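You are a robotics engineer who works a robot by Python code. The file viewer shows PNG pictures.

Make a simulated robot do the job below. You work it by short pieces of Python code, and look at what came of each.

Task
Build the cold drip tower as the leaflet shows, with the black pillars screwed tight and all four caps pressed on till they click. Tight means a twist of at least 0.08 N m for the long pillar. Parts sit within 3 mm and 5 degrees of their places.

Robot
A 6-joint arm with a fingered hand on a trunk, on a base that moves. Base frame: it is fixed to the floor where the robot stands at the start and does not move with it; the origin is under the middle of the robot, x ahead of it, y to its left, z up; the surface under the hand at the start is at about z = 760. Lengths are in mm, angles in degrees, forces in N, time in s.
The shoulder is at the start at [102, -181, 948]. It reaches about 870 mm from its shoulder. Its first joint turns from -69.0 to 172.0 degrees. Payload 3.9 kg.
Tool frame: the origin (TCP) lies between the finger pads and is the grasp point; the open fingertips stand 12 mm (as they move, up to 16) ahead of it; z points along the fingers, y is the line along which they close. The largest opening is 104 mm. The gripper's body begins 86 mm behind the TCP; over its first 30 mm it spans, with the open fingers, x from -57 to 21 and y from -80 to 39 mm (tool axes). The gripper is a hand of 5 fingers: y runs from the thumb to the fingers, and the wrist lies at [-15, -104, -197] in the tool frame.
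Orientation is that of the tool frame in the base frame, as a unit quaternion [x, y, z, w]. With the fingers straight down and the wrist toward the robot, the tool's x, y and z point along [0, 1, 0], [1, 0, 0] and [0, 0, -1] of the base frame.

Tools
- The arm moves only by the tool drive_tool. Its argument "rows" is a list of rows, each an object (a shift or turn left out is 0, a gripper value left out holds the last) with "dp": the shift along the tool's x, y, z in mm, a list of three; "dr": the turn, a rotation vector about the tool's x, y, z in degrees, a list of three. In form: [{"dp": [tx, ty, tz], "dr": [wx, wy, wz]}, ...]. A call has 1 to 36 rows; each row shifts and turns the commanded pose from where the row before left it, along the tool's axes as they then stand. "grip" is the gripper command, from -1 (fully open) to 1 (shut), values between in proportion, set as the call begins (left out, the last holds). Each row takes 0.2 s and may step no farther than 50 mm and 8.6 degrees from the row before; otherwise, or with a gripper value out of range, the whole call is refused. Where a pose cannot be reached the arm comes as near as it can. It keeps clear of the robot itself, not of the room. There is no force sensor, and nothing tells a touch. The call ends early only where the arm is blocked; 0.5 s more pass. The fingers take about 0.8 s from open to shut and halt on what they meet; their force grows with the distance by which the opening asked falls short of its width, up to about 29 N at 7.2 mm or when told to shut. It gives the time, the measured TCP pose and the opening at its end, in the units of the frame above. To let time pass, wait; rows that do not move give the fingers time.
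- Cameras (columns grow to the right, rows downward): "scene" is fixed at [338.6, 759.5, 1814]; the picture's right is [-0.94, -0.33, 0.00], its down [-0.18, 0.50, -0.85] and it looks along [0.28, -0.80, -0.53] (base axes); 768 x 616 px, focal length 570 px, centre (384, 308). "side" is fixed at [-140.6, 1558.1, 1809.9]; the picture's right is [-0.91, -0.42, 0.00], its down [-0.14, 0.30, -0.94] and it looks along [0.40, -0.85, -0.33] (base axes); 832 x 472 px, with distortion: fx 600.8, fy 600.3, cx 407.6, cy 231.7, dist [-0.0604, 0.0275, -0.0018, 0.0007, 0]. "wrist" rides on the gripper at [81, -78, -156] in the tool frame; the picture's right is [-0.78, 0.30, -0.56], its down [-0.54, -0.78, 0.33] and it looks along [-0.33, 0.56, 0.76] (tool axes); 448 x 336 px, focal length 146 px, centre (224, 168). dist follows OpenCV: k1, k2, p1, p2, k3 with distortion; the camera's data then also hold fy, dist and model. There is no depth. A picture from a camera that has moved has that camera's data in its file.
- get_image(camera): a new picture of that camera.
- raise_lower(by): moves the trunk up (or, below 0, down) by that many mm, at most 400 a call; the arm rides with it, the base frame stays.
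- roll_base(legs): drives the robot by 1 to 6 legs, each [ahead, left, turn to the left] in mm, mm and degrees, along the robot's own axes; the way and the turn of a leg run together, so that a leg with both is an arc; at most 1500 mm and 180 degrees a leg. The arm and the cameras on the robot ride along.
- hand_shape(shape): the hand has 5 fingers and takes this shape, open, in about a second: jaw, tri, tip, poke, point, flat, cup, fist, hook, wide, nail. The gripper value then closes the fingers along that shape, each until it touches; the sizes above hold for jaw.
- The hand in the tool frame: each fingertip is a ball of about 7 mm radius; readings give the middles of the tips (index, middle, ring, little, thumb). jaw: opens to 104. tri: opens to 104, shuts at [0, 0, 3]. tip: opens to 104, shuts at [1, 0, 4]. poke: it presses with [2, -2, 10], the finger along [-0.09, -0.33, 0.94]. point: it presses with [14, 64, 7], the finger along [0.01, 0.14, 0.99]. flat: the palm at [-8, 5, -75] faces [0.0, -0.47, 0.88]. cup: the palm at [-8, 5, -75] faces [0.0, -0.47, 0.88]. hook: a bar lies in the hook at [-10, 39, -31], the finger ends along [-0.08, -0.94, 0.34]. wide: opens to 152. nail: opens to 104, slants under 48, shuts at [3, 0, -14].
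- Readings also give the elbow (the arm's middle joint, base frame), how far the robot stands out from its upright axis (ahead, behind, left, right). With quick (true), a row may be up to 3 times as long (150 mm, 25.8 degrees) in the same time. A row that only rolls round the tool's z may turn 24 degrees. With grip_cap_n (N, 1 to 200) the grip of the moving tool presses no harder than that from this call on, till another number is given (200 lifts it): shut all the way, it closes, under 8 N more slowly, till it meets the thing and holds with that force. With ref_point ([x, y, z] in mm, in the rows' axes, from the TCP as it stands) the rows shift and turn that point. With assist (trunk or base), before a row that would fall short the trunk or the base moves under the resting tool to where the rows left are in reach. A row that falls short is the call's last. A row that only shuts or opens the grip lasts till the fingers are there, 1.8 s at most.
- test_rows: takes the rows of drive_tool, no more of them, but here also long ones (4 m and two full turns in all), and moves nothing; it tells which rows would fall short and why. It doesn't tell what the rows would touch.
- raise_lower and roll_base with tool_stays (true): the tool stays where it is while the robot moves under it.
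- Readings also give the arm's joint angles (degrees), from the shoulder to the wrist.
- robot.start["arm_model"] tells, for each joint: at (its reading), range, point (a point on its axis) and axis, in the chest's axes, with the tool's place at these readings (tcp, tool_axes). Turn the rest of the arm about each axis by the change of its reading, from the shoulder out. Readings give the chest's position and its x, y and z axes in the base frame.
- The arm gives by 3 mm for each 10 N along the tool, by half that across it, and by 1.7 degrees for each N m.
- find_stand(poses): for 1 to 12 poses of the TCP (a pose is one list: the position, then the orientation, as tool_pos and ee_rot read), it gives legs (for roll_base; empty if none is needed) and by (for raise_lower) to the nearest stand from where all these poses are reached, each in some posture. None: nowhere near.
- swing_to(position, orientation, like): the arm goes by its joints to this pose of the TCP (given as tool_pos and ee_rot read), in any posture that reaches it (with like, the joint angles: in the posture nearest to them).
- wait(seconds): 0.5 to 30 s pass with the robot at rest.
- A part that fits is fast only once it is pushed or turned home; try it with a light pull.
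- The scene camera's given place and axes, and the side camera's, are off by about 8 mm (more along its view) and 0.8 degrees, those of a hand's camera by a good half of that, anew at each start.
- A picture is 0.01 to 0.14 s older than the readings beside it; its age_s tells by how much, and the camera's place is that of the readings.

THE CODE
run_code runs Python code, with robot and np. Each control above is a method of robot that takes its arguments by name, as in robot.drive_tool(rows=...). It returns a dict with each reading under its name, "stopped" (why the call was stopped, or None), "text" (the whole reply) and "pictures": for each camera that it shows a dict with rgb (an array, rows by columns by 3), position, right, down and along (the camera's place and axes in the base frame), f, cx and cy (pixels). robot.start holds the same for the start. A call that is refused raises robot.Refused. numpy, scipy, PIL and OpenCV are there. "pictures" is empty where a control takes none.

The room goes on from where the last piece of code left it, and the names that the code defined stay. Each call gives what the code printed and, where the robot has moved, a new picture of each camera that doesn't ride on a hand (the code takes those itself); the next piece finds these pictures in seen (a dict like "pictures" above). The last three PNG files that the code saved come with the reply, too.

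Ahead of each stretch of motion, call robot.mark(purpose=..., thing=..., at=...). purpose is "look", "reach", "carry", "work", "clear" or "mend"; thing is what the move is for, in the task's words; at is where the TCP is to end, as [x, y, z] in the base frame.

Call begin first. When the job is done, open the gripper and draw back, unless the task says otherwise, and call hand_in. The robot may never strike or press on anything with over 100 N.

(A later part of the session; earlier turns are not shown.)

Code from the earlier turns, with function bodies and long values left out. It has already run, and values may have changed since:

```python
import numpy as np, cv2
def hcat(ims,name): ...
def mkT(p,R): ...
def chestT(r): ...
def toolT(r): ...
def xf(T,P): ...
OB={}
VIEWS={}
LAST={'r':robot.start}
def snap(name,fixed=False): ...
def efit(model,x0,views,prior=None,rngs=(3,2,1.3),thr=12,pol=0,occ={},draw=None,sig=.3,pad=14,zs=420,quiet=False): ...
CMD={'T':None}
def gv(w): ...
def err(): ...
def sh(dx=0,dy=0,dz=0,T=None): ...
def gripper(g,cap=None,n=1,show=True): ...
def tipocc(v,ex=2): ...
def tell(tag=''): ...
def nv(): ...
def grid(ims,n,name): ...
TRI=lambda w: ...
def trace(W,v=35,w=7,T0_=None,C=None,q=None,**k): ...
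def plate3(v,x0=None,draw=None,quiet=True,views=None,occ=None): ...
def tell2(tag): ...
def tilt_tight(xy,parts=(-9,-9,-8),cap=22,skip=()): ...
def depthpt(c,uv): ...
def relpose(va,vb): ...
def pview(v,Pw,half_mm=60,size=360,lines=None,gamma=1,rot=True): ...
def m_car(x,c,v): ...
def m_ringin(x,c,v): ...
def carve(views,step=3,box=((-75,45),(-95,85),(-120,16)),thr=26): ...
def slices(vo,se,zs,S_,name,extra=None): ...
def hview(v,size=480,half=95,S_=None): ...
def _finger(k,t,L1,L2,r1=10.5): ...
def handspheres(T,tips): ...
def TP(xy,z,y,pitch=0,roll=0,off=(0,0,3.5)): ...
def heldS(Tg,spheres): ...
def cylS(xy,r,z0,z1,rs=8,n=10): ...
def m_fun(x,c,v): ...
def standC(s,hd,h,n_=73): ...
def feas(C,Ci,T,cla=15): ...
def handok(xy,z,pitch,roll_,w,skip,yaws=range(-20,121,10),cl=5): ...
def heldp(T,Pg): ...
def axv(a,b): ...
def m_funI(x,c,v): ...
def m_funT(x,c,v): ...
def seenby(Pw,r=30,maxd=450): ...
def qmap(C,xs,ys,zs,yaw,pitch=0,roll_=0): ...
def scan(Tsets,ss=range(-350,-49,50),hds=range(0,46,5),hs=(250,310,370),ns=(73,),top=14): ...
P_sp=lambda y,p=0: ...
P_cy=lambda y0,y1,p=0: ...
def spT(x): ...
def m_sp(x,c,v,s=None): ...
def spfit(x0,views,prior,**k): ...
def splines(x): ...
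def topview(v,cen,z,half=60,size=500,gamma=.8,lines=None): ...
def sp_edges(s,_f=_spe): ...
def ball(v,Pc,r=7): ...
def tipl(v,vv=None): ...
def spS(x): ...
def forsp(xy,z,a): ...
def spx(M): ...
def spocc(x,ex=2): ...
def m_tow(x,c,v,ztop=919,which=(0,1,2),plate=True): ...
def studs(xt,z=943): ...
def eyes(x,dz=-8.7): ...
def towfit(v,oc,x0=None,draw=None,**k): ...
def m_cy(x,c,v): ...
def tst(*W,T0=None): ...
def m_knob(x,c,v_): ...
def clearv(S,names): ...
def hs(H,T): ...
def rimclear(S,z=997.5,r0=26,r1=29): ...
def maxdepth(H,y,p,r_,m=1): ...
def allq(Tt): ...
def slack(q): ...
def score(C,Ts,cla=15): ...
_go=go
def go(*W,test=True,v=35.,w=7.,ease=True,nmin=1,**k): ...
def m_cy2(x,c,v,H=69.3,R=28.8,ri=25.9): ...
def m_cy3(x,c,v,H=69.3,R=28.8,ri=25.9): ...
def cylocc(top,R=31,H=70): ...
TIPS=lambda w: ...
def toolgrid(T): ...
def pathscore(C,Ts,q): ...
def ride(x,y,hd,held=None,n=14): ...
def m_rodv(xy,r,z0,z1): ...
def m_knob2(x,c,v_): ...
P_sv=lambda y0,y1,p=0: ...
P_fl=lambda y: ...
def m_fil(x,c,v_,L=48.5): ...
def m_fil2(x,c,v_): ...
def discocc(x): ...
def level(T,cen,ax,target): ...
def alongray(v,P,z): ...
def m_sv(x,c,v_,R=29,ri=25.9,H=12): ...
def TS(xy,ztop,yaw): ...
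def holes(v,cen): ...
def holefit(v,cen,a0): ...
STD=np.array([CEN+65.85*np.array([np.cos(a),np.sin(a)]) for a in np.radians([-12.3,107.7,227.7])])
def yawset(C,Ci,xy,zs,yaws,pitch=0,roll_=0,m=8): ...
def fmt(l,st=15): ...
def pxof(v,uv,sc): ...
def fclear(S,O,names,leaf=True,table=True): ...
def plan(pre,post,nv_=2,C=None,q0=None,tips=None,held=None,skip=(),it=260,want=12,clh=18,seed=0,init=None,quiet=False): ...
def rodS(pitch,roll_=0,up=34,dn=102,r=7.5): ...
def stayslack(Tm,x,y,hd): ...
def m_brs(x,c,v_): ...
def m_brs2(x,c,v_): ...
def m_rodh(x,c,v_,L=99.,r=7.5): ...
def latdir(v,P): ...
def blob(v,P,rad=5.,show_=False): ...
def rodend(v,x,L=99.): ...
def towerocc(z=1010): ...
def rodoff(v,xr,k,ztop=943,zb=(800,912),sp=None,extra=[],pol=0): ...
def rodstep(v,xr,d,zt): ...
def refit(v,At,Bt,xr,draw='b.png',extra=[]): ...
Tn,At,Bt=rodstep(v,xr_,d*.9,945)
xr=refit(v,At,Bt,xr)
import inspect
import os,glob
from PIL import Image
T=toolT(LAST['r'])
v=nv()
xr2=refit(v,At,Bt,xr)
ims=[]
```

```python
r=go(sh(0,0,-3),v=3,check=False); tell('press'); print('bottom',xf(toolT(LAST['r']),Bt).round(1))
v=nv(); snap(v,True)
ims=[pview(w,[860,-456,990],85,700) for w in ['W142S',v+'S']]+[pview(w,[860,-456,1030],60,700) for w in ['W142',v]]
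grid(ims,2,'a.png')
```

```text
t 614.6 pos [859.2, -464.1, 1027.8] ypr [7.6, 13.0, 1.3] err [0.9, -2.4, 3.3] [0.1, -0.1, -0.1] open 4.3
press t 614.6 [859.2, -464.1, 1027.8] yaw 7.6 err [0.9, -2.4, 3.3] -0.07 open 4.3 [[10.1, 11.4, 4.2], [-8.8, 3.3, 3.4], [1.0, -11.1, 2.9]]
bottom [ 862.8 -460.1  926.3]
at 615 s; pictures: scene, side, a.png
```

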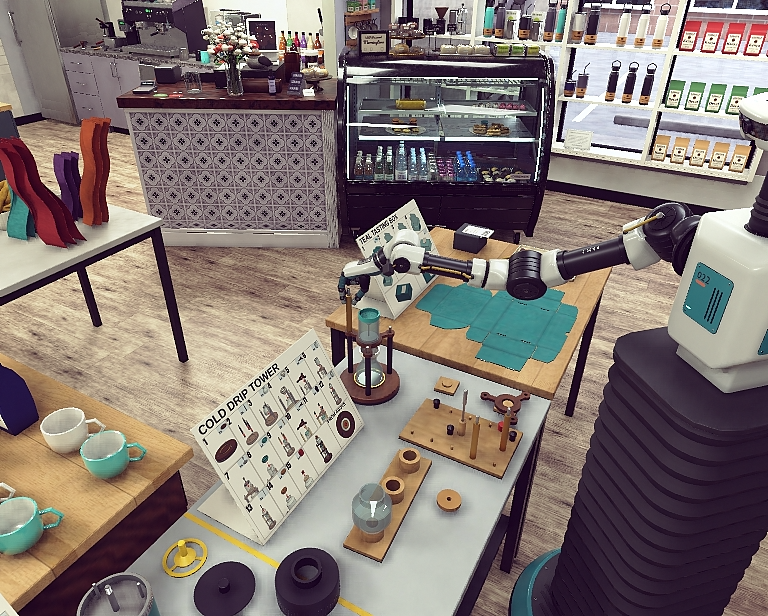

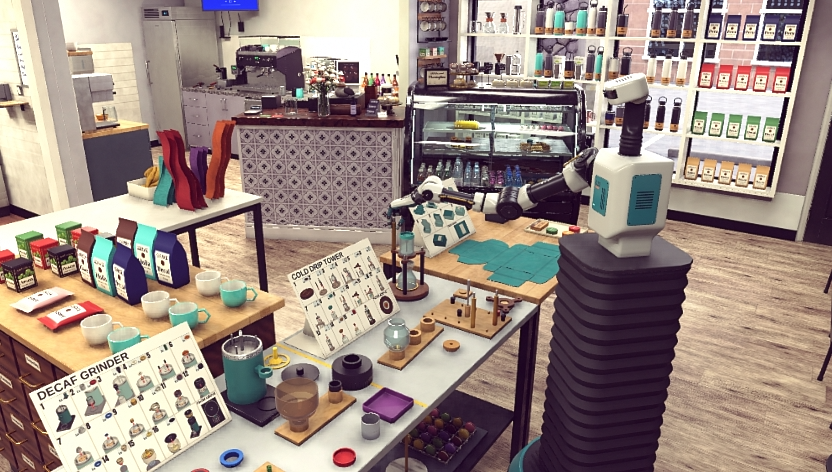

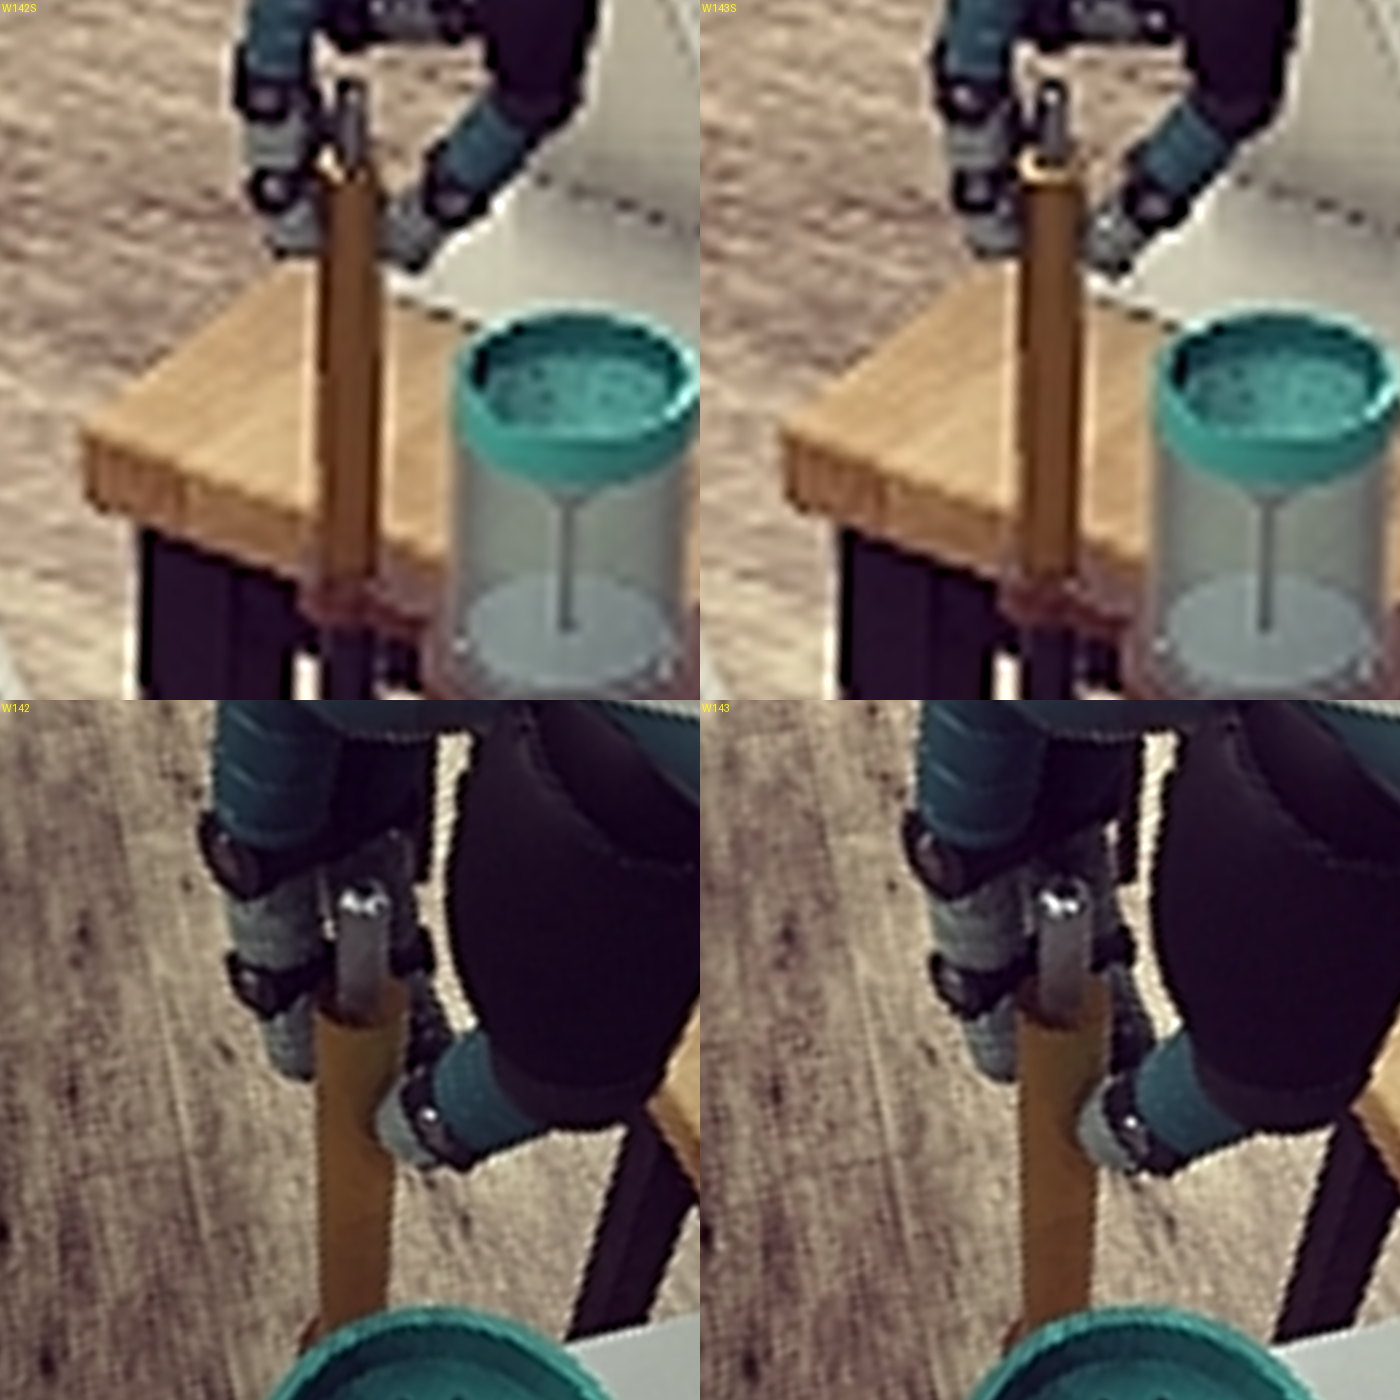

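```python
print({k:np.round(OB[k],1).tolist() for k in OB})
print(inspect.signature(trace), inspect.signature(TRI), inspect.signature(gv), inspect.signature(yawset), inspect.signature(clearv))
print(LAST['r']['text'])
```

```text
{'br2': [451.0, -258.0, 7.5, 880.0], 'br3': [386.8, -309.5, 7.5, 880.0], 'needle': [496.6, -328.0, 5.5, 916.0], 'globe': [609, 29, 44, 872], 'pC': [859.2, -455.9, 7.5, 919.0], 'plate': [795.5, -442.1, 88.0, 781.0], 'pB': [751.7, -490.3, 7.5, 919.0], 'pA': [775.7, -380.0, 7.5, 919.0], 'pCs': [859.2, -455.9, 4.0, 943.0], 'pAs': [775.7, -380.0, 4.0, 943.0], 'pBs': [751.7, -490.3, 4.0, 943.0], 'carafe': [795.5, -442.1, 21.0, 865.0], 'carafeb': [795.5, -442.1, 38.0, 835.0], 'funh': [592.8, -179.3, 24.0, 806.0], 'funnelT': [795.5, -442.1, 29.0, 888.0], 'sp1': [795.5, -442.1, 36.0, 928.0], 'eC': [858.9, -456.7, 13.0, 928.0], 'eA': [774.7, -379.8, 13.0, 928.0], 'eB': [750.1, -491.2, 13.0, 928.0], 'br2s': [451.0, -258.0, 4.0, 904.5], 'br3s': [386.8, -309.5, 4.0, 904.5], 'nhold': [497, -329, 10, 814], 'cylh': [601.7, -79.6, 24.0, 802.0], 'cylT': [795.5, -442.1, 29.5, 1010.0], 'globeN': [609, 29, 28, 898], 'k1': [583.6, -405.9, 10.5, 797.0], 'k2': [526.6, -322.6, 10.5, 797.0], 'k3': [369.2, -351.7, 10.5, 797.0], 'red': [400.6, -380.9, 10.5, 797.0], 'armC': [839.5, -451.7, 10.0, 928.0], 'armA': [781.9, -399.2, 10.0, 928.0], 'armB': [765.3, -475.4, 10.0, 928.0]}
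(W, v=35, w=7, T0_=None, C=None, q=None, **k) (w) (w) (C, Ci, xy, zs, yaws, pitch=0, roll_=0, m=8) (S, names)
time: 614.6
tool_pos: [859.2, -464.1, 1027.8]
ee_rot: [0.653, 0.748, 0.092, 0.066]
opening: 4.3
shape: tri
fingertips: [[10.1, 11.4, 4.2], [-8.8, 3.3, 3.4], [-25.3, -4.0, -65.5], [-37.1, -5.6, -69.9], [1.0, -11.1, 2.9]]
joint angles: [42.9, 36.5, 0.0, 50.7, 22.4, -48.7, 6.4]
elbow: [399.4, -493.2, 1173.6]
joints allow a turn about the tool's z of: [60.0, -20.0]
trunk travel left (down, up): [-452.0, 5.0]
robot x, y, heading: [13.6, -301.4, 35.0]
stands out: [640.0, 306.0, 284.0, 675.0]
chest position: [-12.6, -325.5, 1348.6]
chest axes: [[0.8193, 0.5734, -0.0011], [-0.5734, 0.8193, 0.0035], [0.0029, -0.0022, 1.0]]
at 615 s; pictures: none, as the robot has not moved
```

```python
OB['bC']=[859.8,-456.5,7.5,1040.]; OB['bCs']=[859.8,-456.5,4.,1064.]
r=LAST['r']; C=chestT(r); Ci=np.linalg.inv(C)
print('br2',yawset(C,Ci,(451,-258),[867,930,975],range(20,130,5),0))
print('A',yawset(C,Ci,STD[1],[1026,1056,1095],range(-20,100,5),0))
print('br3',yawset(C,Ci,(386.8,-309.5),[867,930,975],range(20,140,5),0))
print('B',yawset(C,Ci,STD[2],[1026,1056,1095],range(-20,100,5),0))
T0_=CMD['T']; Tup=sh(0,0,68)
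Th=TP((453,-258),935,65)
W=plan([Tup],[Th],nv_=1,tips=TRI(40))
trace(W,tips=TRI(40),skip=('bC','bCs'))
```

```text
br2 [60, 65, 70, 75, 80, 85, 90, 95, 100, 105, 110, 115]
A [-20, -15, -10, -5, 0, 5, 10, 15, 20, 25, 30, 35, 40, 45, 50, 55, 60, 65]
br3 [125, 130]
B [-20, -15, -10, -5, 0, 5, 10, 15, 20, 25, 30, 35, 40, 45, 50, 55, 60, 65, 70]
plan [[678, -367, 1046, 38]] [np.float64(18.0), np.float64(13.8), (17.8, 'bCs'), np.int64(13)]
sim: n 17 ik True margin 20 elbow 49 arm 156 bCs hand 19 cylT  qend [-4.0, 13.0, 0.0, 124.0, 28.0, -85.0, -19.0]
   [(36, 49, -50), (38, 61, -59), (42, 80, -65), (45, 93, -67), (46, 104, -68), (42, 113, -70), (34, 119, -75), (22, 123, -81), (12, 124, -84)]
at 615 s; pictures: none, as the robot has not moved
```

```python
robot.mark(purpose='clear',thing='brass pillar',at=Tup[:3,3].round(1).tolist())
gripper(gv(38),show=False); tell('open')
robot.mark(purpose='reach',thing='brass pillar',at=TP((453,-258),867,65)[:3,3].round(1).tolist())
go(*W,skip=('bC','bCs'),v=38); tell('hover')
v=nv(); snap(v,True)
x=efit(m_brs,[452,-258,0,0],[v],prior=[4,4,.2,.2],draw='b.png',thr=8,occ={v:tipocc(v)})
hcat([pview(v+'S',[830,-450,990],110,700),pview(v+'D',[830,-450,990],110,700)],'a.png')
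```

```text
open t 616.1 [858.6, -461.9, 1024.9] yaw 7.5 err [0.3, -0.2, 0.4] -0.14 open 38.6 [[9.7, 26.2, 3.7], [-9.3, 26.1, 4.1], [-0.2, -27.5, 3.0]]
sim: n 16 ik True margin 19 elbow 51 arm 156 bCs hand 20 cylT  qend [-4.0, 12.0, 0.0, 125.0, 27.0, -85.0, -19.0]
t 620.4 pos [452.1, -260.1, 939.5] ypr [64.9, 0.1, 0.1] err [-0.9, -2.1, 1.0] [0.1, 0.1, -0.1] open 38.6
hover t 620.4 [452.1, -260.1, 939.5] yaw 64.9 err [-0.9, -2.1, 1.0] -0.07 open 38.6 [[9.7, 26.2, 3.7], [-9.3, 26.1, 4.1], [-0.2, -27.5, 3.0]]
[453.64, -257.63, -0.08, -0.05] sd [0.42, 0.28, 0.31, 0.19] {'W144': (67, 0.19)}
at 620 s; pictures: scene, side, b.png, a.png
```

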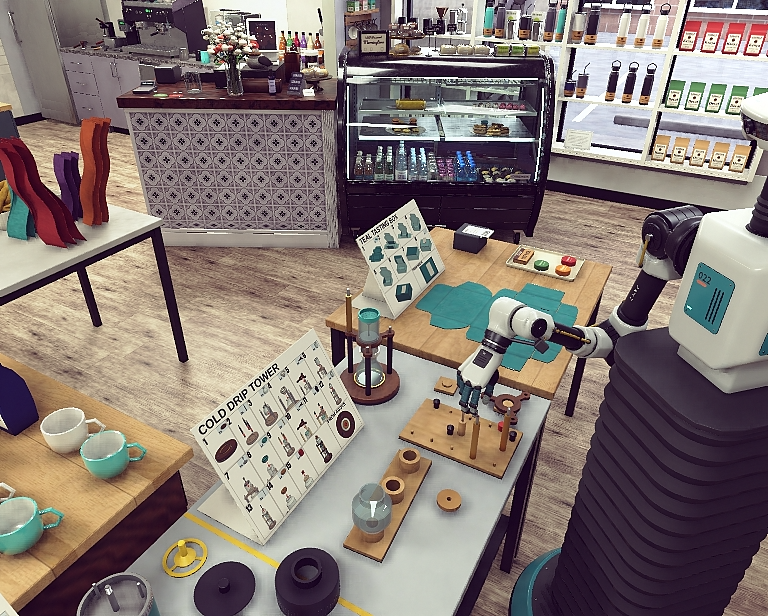

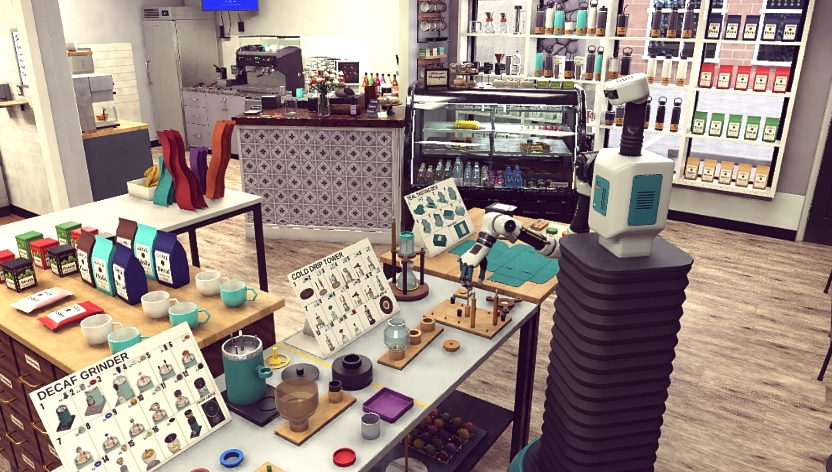

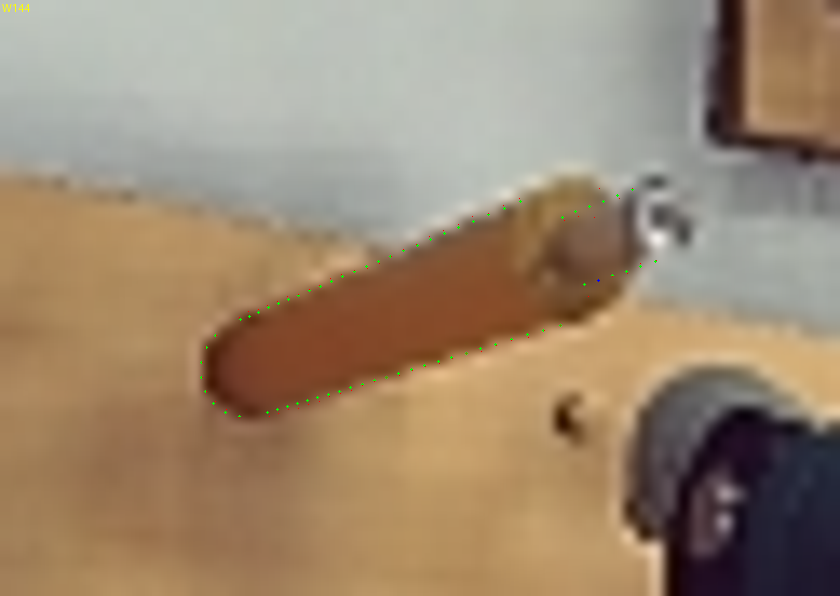

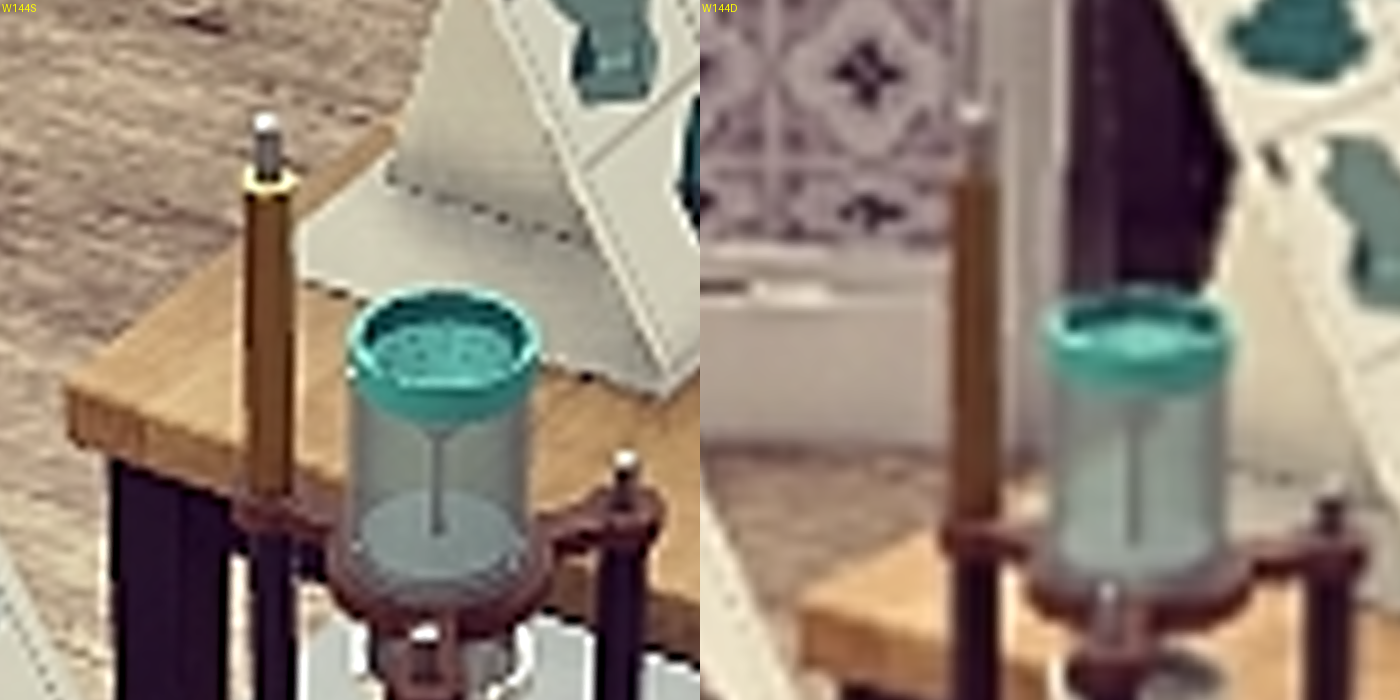

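```python
OB['br2']=[453.6,-257.6,7.5,880.]; OB['br2s']=[453.6,-257.6,4,904.5]
Tg=TP((453.6,-257.6),866.5,65,off=(0,-1,3.5))
go(Tg,skip=('br2','br2s'),v=25); tell('down')
v=nv(); snap(v,True)
x=efit(m_brs,[453.6,-257.6,0,0],[v],prior=[4,4,.2,.2],draw='b.png',thr=8,occ={v:tipocc(v)})
T=toolT(LAST['r']); print('rod in tool',xf(np.linalg.inv(T),[x[0],x[1],867]).round(1))
```

```text
sim: n 4 ik True margin 21 elbow 114 arm 106 needle hand 36 br3s  qend [-6.0, 10.0, 0.0, 114.0, 26.0, -74.0, -26.0]
t 621.5 pos [453.5, -258.1, 869.4] ypr [64.9, 0.1, 0.2] err [-0.5, -1.4, -0.6] [0.2, 0.2, -0.1] open 38.6
down t 621.5 [453.5, -258.1, 869.4] yaw 64.9 err [-0.5, -1.4, -0.6] -0.07 open 38.6 [[9.7, 26.2, 3.7], [-9.3, 26.1, 4.1], [-0.2, -27.5, 3.0]]
[452.31, -256.44, -0.17, -0.03] sd [0.43, 0.24, 0.41, 0.18] {'W145': (67, 0.19)}
rod in tool [1.8 1.  2.4]
at 622 s; pictures: scene, side, b.png
```

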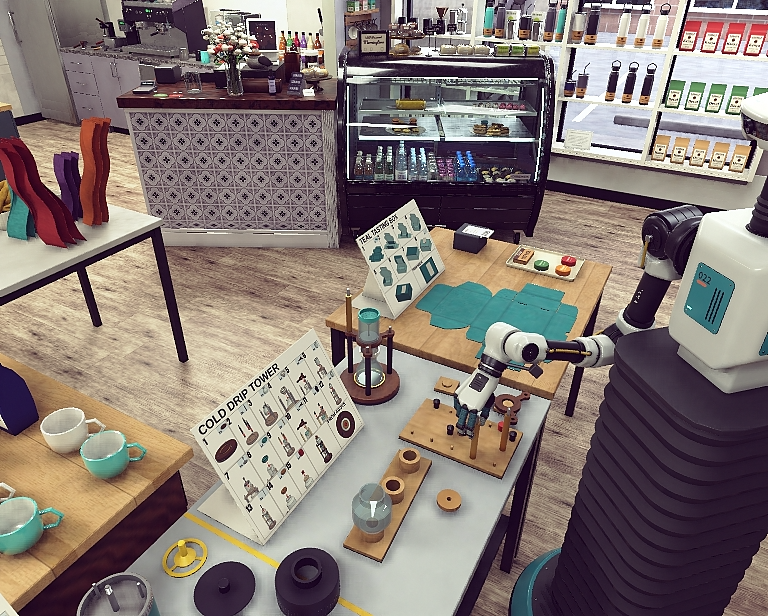

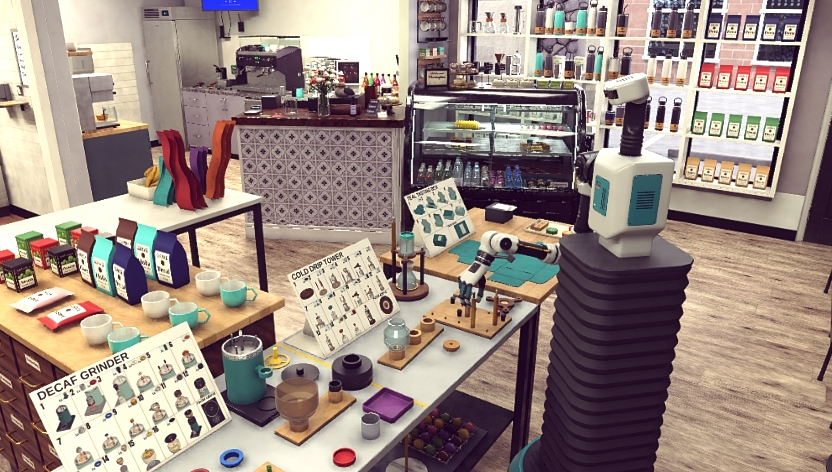

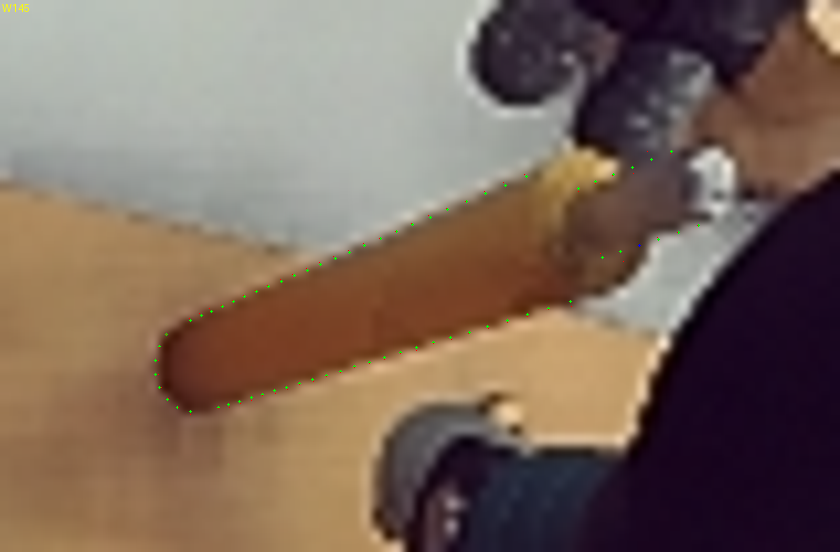

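```python
Tc=CMD['T']@mkT(np.array([1.8,1.6,0]),np.eye(3))
go(Tc,grip=gv(24),check=False,test=False); gripper(1,12,show=False); tell('grip')
r=LAST['r']; C=chestT(r)
Tl=sh(0,0,32)
ThA=TP(STD[1],1056,35,off=(0,-1,3.5)); ThA2=TP(STD[1],1066,35,off=(0,-1,3.5))
W=plan([Tl],[ThA2,ThA],nv_=2,held=rodS(0),skip=('br2','br2s'),init=[(520,-275,990,58),(667,-339,1045,45)],it=300)
trace(W,held=rodS(0),skip=('br2','br2s'))
```

```text
t 622.2 pos [454.4, -255.8, 869.8] ypr [64.9, 0.1, 0.1] err [1.3, -1.3, -0.2] [0.1, 0.1, -0.1] open 28.9
grip t 623.6 [454.5, -255.8, 870.0] yaw 64.9 err [1.4, -1.3, 0.0] -0.07 open 10.7 [[8.9, 6.8, 4.0], [-9.2, 9.4, 3.8], [-0.2, -19.3, 2.5]]
plan [[515, -278, 934, 68], [684, -343, 1020, 54]] [np.float64(14.4), np.float64(21.5), (18.5, 'pAs'), np.int64(10)]
sim: n 14 ik True margin 25 elbow 66 arm 120 needle hand 27 needle held 8 pAs qend [43.0, 35.0, 0.0, 66.0, 36.0, -77.0, -14.0]
   [(10, 116, -76), (20, 116, -79), (30, 109, -77), (35, 102, -77), (37, 92, -78), (37, 81, -79), (35, 67, -78)]
at 624 s; pictures: scene, side
```

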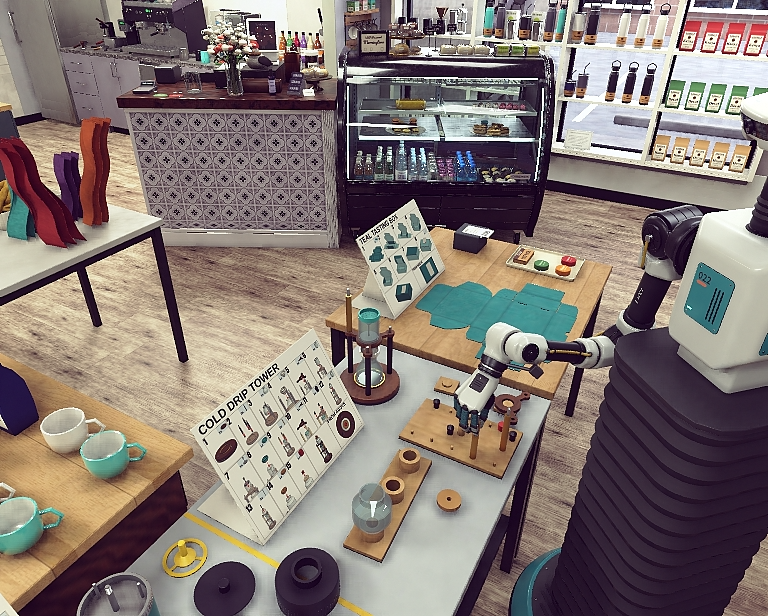

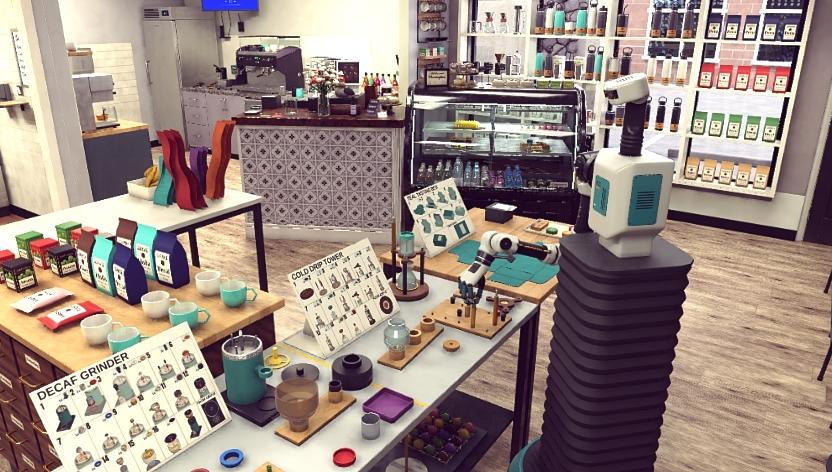

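```python
v=nv(); snap(v,True)
x=efit(m_brs,[452.3,-256.5,0,0],[v],prior=[.7,.7,3,3],draw='b.png',thr=8,occ={v:tipocc(v)})
T=toolT(LAST['r']); top=np.array([x[0],x[1],768])+axv(x[2],x[3])*99; print('rod in tool',xf(np.linalg.inv(T),top).round(1), top.round(1))
```

```text
[453.71, -256.54, -3.94, -1.91] sd [0.43, 0.25, 1.46, 0.56] {'W146': (55, 0.1)}
rod in tool [ 5.2 -6.9  3.3] [ 446.9 -259.8  866.7]
at 624 s; pictures: b.png
```

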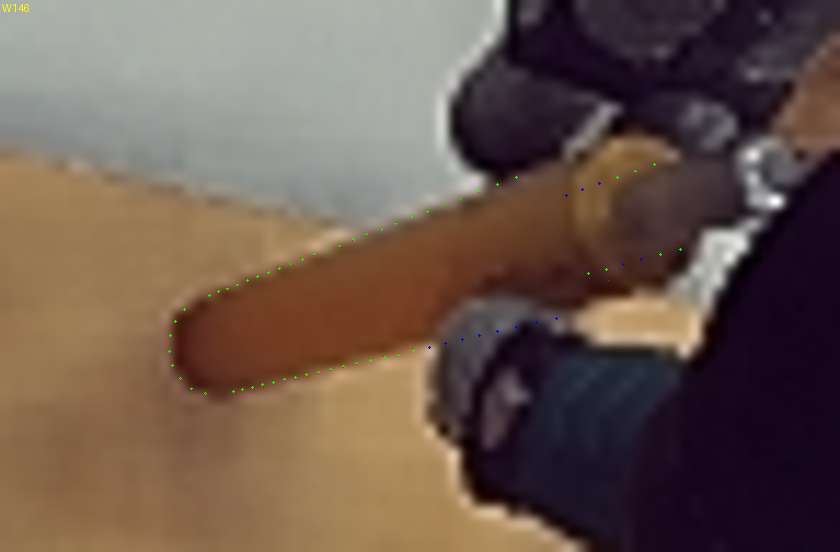

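```python
robot.mark(purpose='carry',thing='brass pillar',at=TP(STD[1],1026,35,off=(0,-4,3.5))[:3,3].round(1).tolist())
T1=CMD['T']@mkT(np.array([-.5,3.2,-1.]),np.eye(3)); T2=sh(0,0,30,T1)
go(T1,T2,v=8,check=False); tell('lift')
del OB['br2'],OB['br2s']
ThA=TP(STD[1],1056,35,off=(0,-3.5,3.5)); ThA2=TP(STD[1],1066,35,off=(0,-3.5,3.5))
go(W[1],W[2],ThA2,ThA,held=rodS(0),v=35); tell('hover')
v=nv(); snap(v,True); T=toolT(LAST['r']); A=xf(T,[0,-3.5,3.5])
xr=efit(m_rodh,[*A[:2],0,0,0],[v,v+'S',v+'D'],prior=[2.5,2.5,4,4,2],draw='b.png',thr=8,rngs=(4,2.5,1.5,1.2),occ={v:np.vstack([tipocc(v),towerocc()])})
```

```text
t 625.3 pos [456.1, -253.5, 900.6] ypr [64.9, 0.1, 0.2] err [1.2, -1.7, -0.4] [0.2, 0.2, -0.1] open 6.5
lift t 625.3 [456.1, -253.5, 900.6] yaw 64.9 err [1.2, -1.7, -0.4] -0.07 open 6.5 [[8.9, 7.8, 4.3], [-8.7, 5.7, 3.6], [0.6, -15.5, 3.4]]
sim: n 13 ik True margin 27 elbow 65 arm 139 needle hand 28 needle held 8 pAs qend [44.0, 35.0, 0.0, 65.0, 35.0, -77.0, -14.0]
t 629.1 pos [778.1, -377.3, 1058.7] ypr [35.1, -0.0, -0.2] err [-0.3, 0.0, -0.8] [-0.2, -0.0, 0.1] open 7.1
hover t 629.1 [778.1, -377.3, 1058.7] yaw 35.1 err [-0.3, 0.0, -0.8] 0.13 open 7.1 [[8.9, 7.8, 4.3], [-8.7, 5.7, 3.6], [0.6, -15.5, 3.4]]
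[777.56, -379.09, 2.54, -0.05, -0.42] sd [0.66, 0.52, 0.59, 0.5, 0.74] {'W147': (51, 0.28), 'W147S': (59, 0.18), 'W147D': (58, 0.2)}
at 629 s; pictures: scene, side, b.png
```

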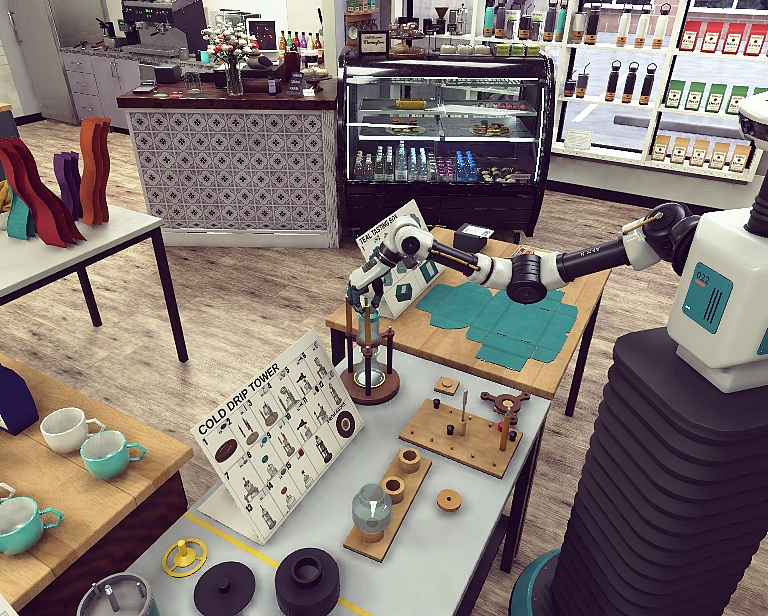

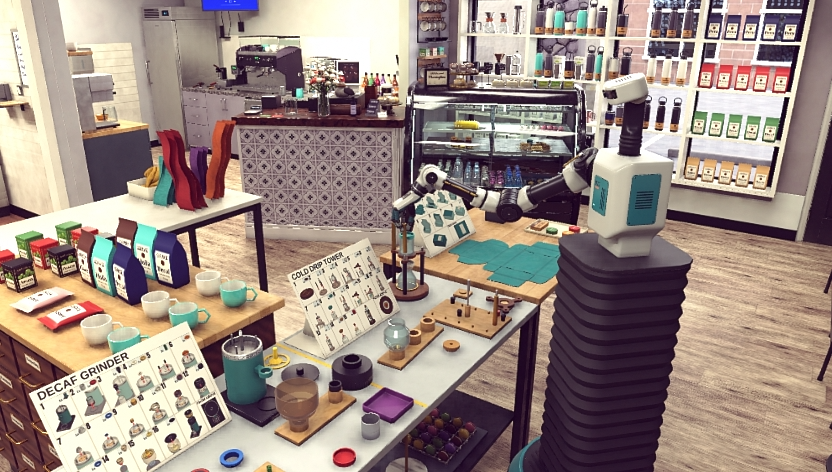

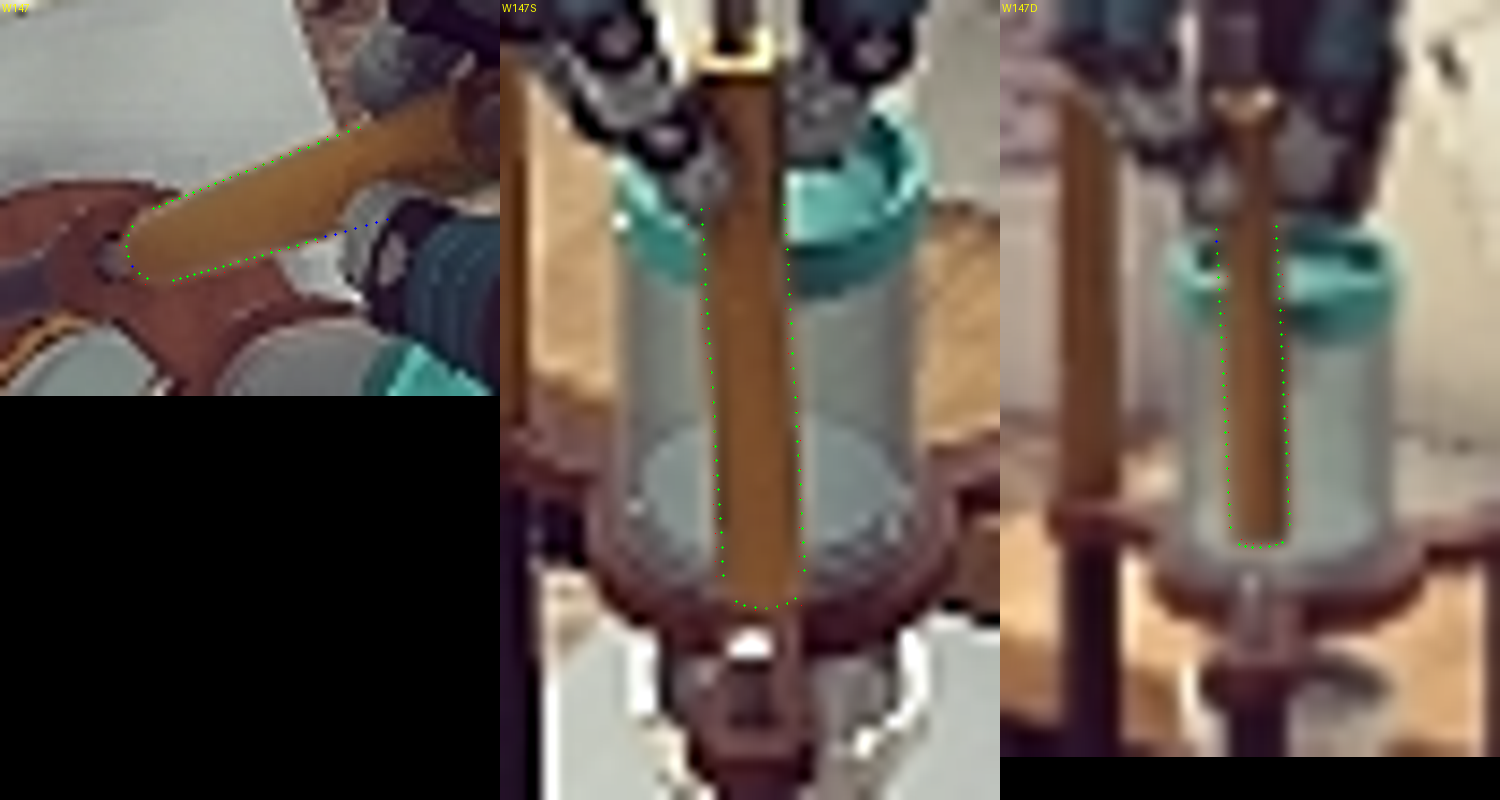

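```python
print(rodend(v,xr))
d,sp=rodoff(v,xr,1,sp=None); print(sp)
hcat([pview(v,[*STD[1],945],35,700),pview(v+'S',[*STD[1],945],35,700)],'a.png')
```

```text
(array([ 777.6, -379.1, 1055.2]), array([ 773.2, -379. ,  956.7]))
  wrist stud by plate [ 774.4 -379. ] by its top [ 785.  -368.9] lateral diff -12.2
   W147 dir -103 off 0.66 z 958.5
   W147S dir -159 off 1.74 z 955.0
   W147D dir -155 off 1.08 z 957.4
  offset [-1.6 -0.3]  wrist alone [-3.8  0.2]
[ 794.3 -441.7  927.4  -12.4   -0.    -0. ]
at 629 s; pictures: a.png
```

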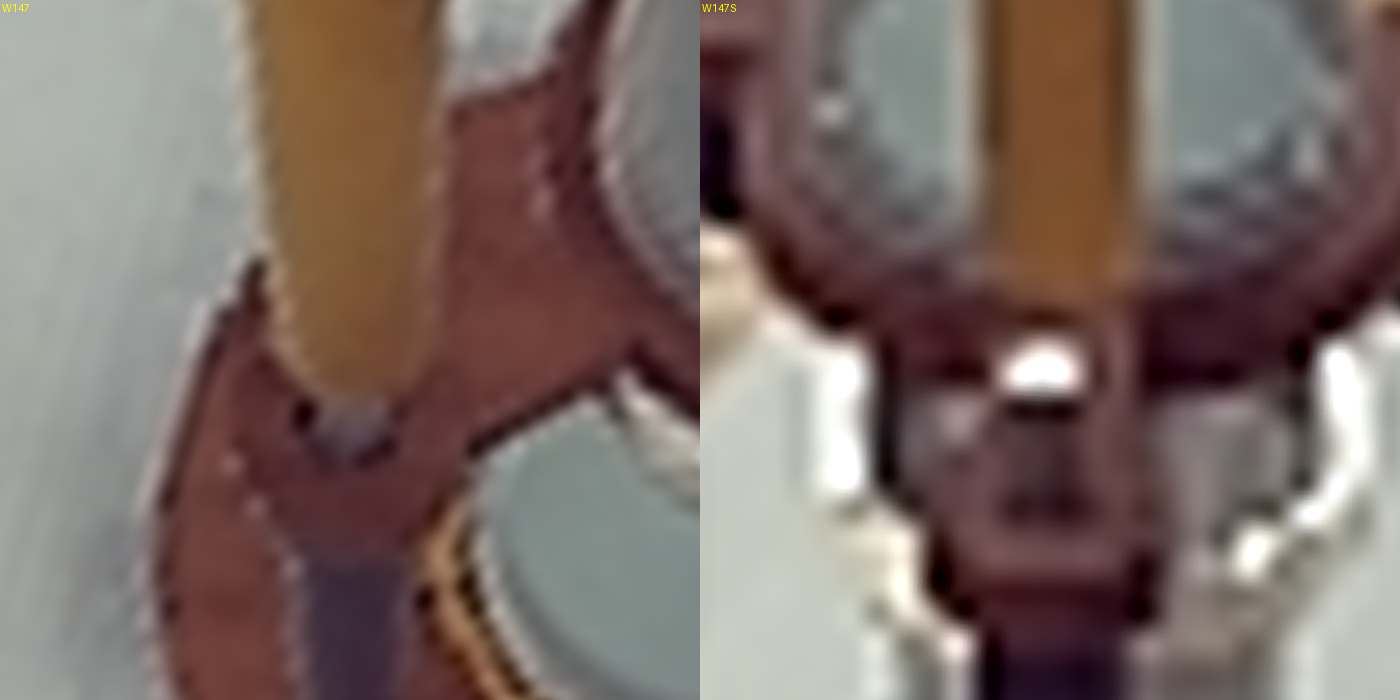

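```python
Tn,At,Bt=rodstep(v,xr,d,947.); go(Tn,check=False,v=6,w=1.5); tell()
v=nv(); snap(v,True); xr=refit(v,At,Bt,xr); print(rodend(v,xr)); d,sp=rodoff(v,xr,1,sp=sp)
hcat([pview(v,[*STD[1],940],30,700),pview(v+'S',[*STD[1],940],30,700)],'a.png')
```

```text
t 629.9 pos [774.7, -379.1, 1050.6] ypr [35.1, 2.0, -1.4] err [-0.8, -2.1, 0.7] [0.1, 0.1, 0.1] open 7.1
 t 629.9 [774.7, -379.1, 1050.6] yaw 35.1 err [-0.8, -2.1, 0.7] 0.08 open 7.1 [[8.9, 7.8, 4.3], [-8.7, 5.7, 3.6], [0.6, -15.5, 3.4]]
[774.34, -379.17, 0.2, -0.07, -0.24] sd [0.59, 0.49, 0.57, 0.48, 0.77] {'W148': (52, 0.2), 'W148S': (59, 0.17), 'W148D': (59, 0.08)}
(array([ 774.3, -379.2, 1047.1]), array([ 774. , -379.1,  948.3]))
  wrist stud by plate [ 775.6 -379.6] by its top [ 782.6 -366.4] lateral diff -14.4
   W148 dir -101 off -0.03 z 949.7
   W148S dir -159 off 0.47 z 948.9
   W148D dir -155 off 0.44 z 946.8
  offset [-0.6  0.1]  wrist alone [-4.   0.8]
at 630 s; pictures: scene, side, b.png, a.png
```

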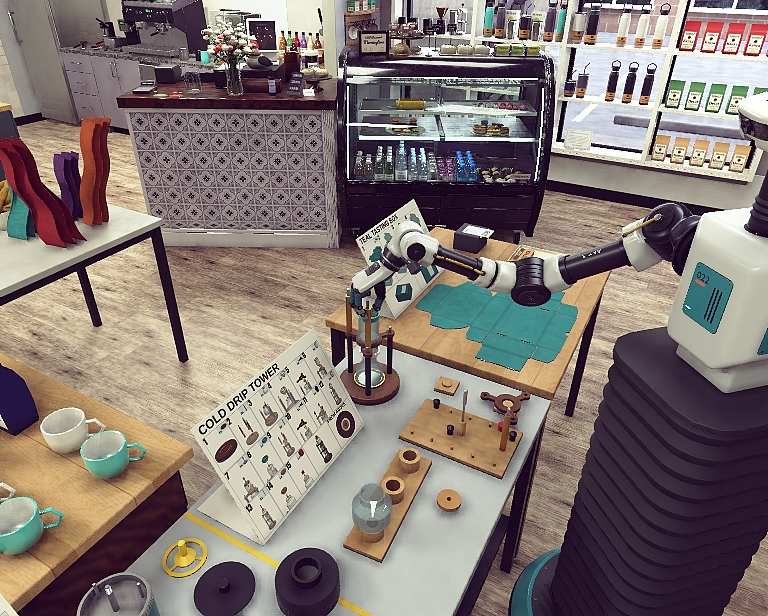

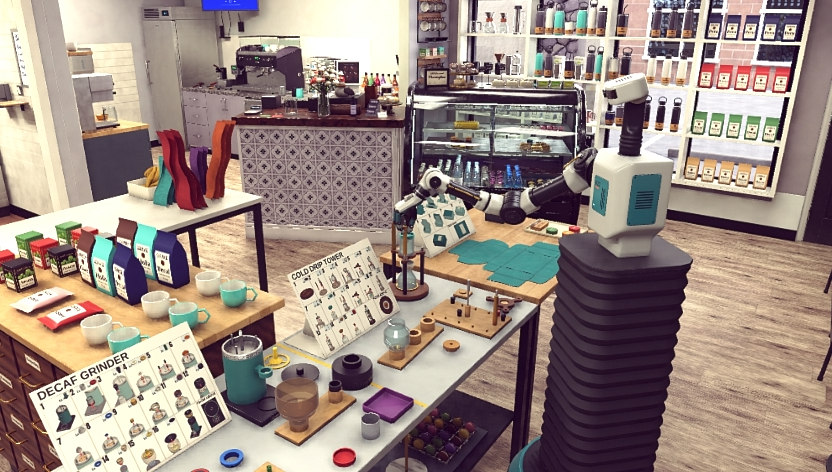

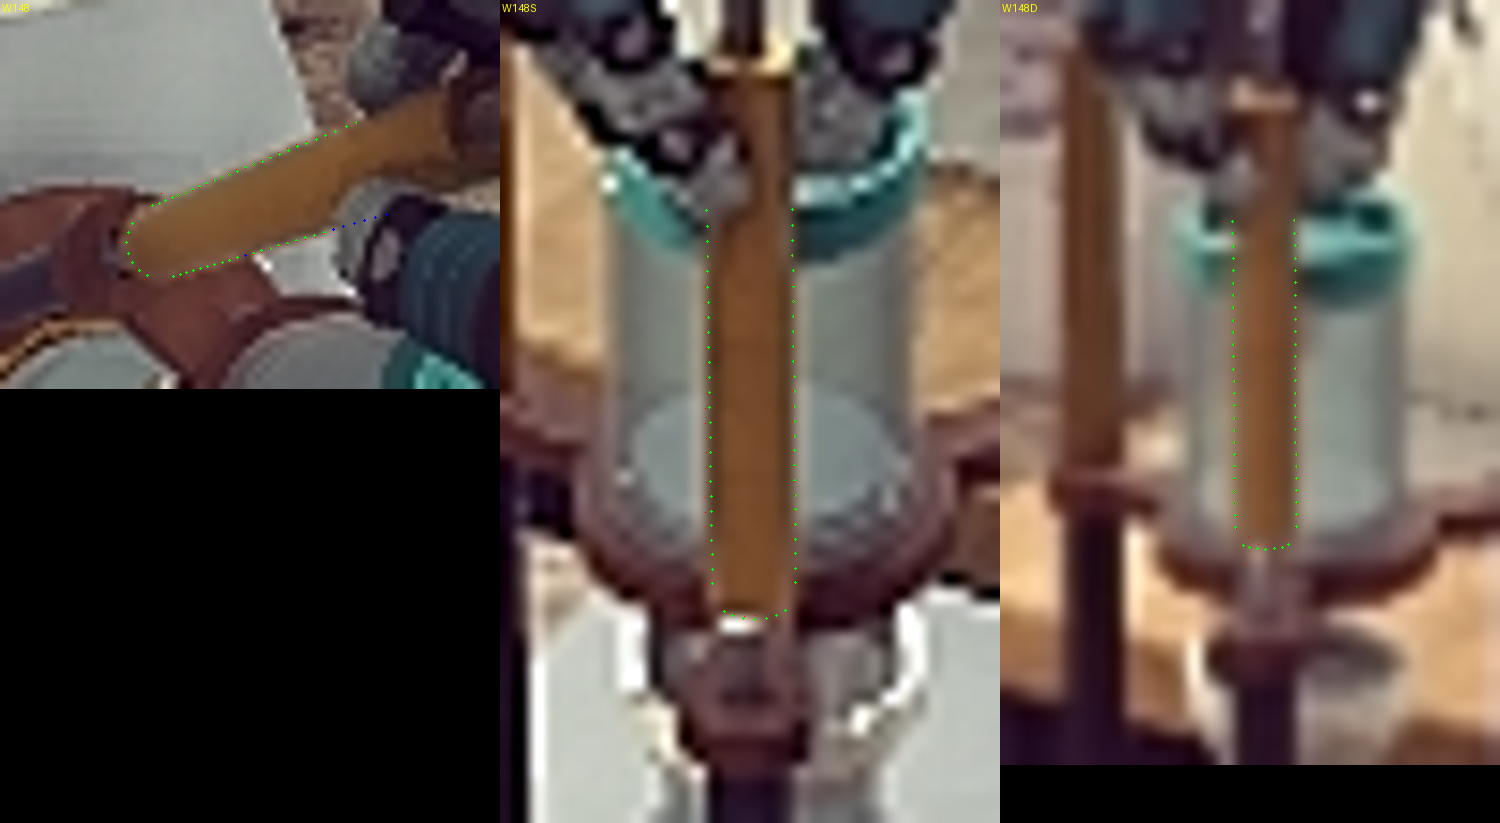

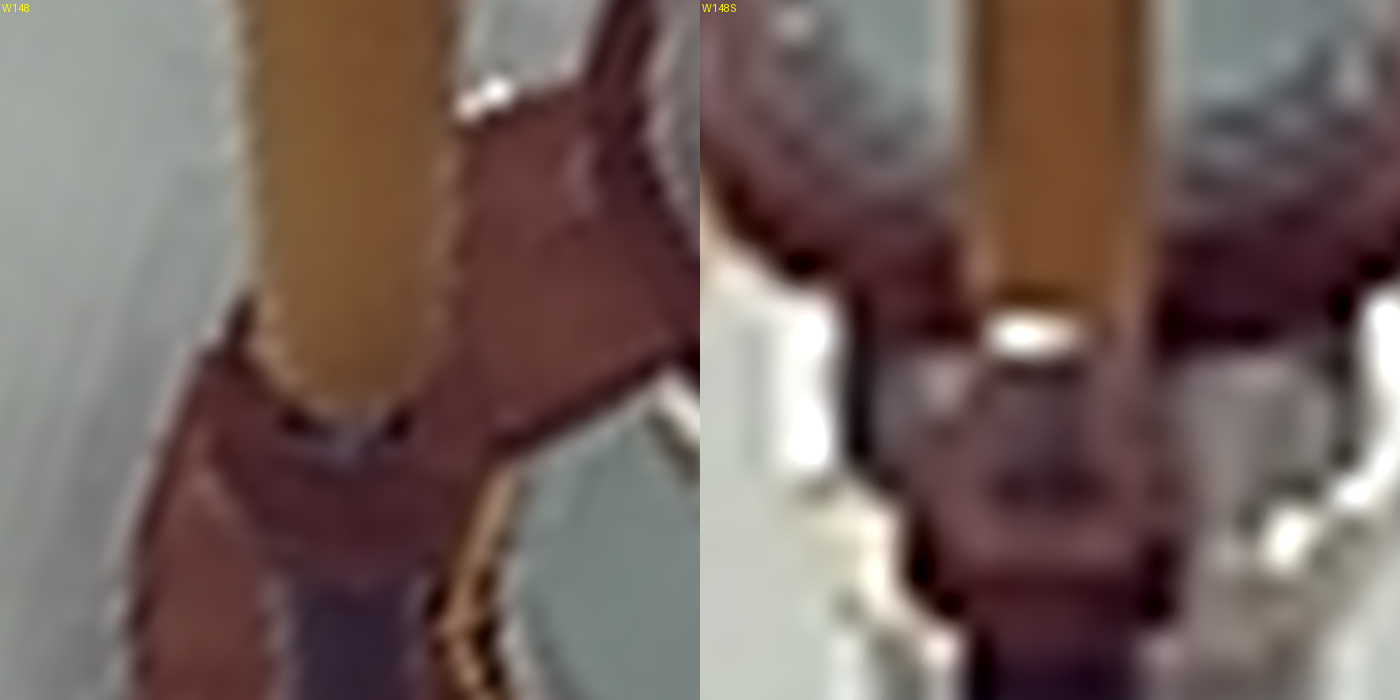

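```python
go(sh(1.0,0,-2),sh(1.0,0,-12),check=False,v=4); tell(); print('bottom',xf(toolT(LAST['r']),Bt).round(1))
if err()[0][2]<1.6:
    go(sh(0,0,-12),check=False,v=5); tell(); print('bottom',xf(toolT(LAST['r']),Bt).round(1))
v=nv(); snap(v,True); xr=refit(v,At,Bt,xr); print(rodend(v,xr))
```

```text
t 631.4 pos [776.0, -376.0, 1037.5] ypr [35.1, 2.0, -1.1] err [-0.5, 1.0, -0.4] [0.3, 0.2, 0.1] open 7.1
 t 631.4 [776.0, -376.0, 1037.5] yaw 35.1 err [-0.5, 1.0, -0.4] 0.08 open 7.1 [[8.9, 7.8, 4.3], [-8.7, 5.7, 3.6], [0.6, -15.5, 3.4]]
bottom [ 775.1 -377.   935.4]
t 632.6 pos [776.5, -377.3, 1028.1] ypr [35.1, 2.1, -1.4] err [0.0, -0.3, 2.2] [0.2, 0.0, 0.1] open 7.3
 t 632.6 [776.5, -377.3, 1028.1] yaw 35.1 err [0.0, -0.3, 2.2] 0.08 open 7.3 [[9.3, 6.8, 4.5], [-8.7, 5.7, 3.6], [0.6, -15.5, 3.4]]
bottom [ 776.  -378.5  926. ]
[774.97, -378.58, 0.1, 0.72, 0.15] sd [0.62, 0.39, 0.61, 0.41, 0.92] {'W149': (53, 0.29), 'W149S': (59, 0.16), 'W149D': (57, 0.18)}
(array([ 775. , -378.6, 1024.6]), array([ 774.8, -379.8,  925.5]))
at 633 s; pictures: scene, side, b.png
```

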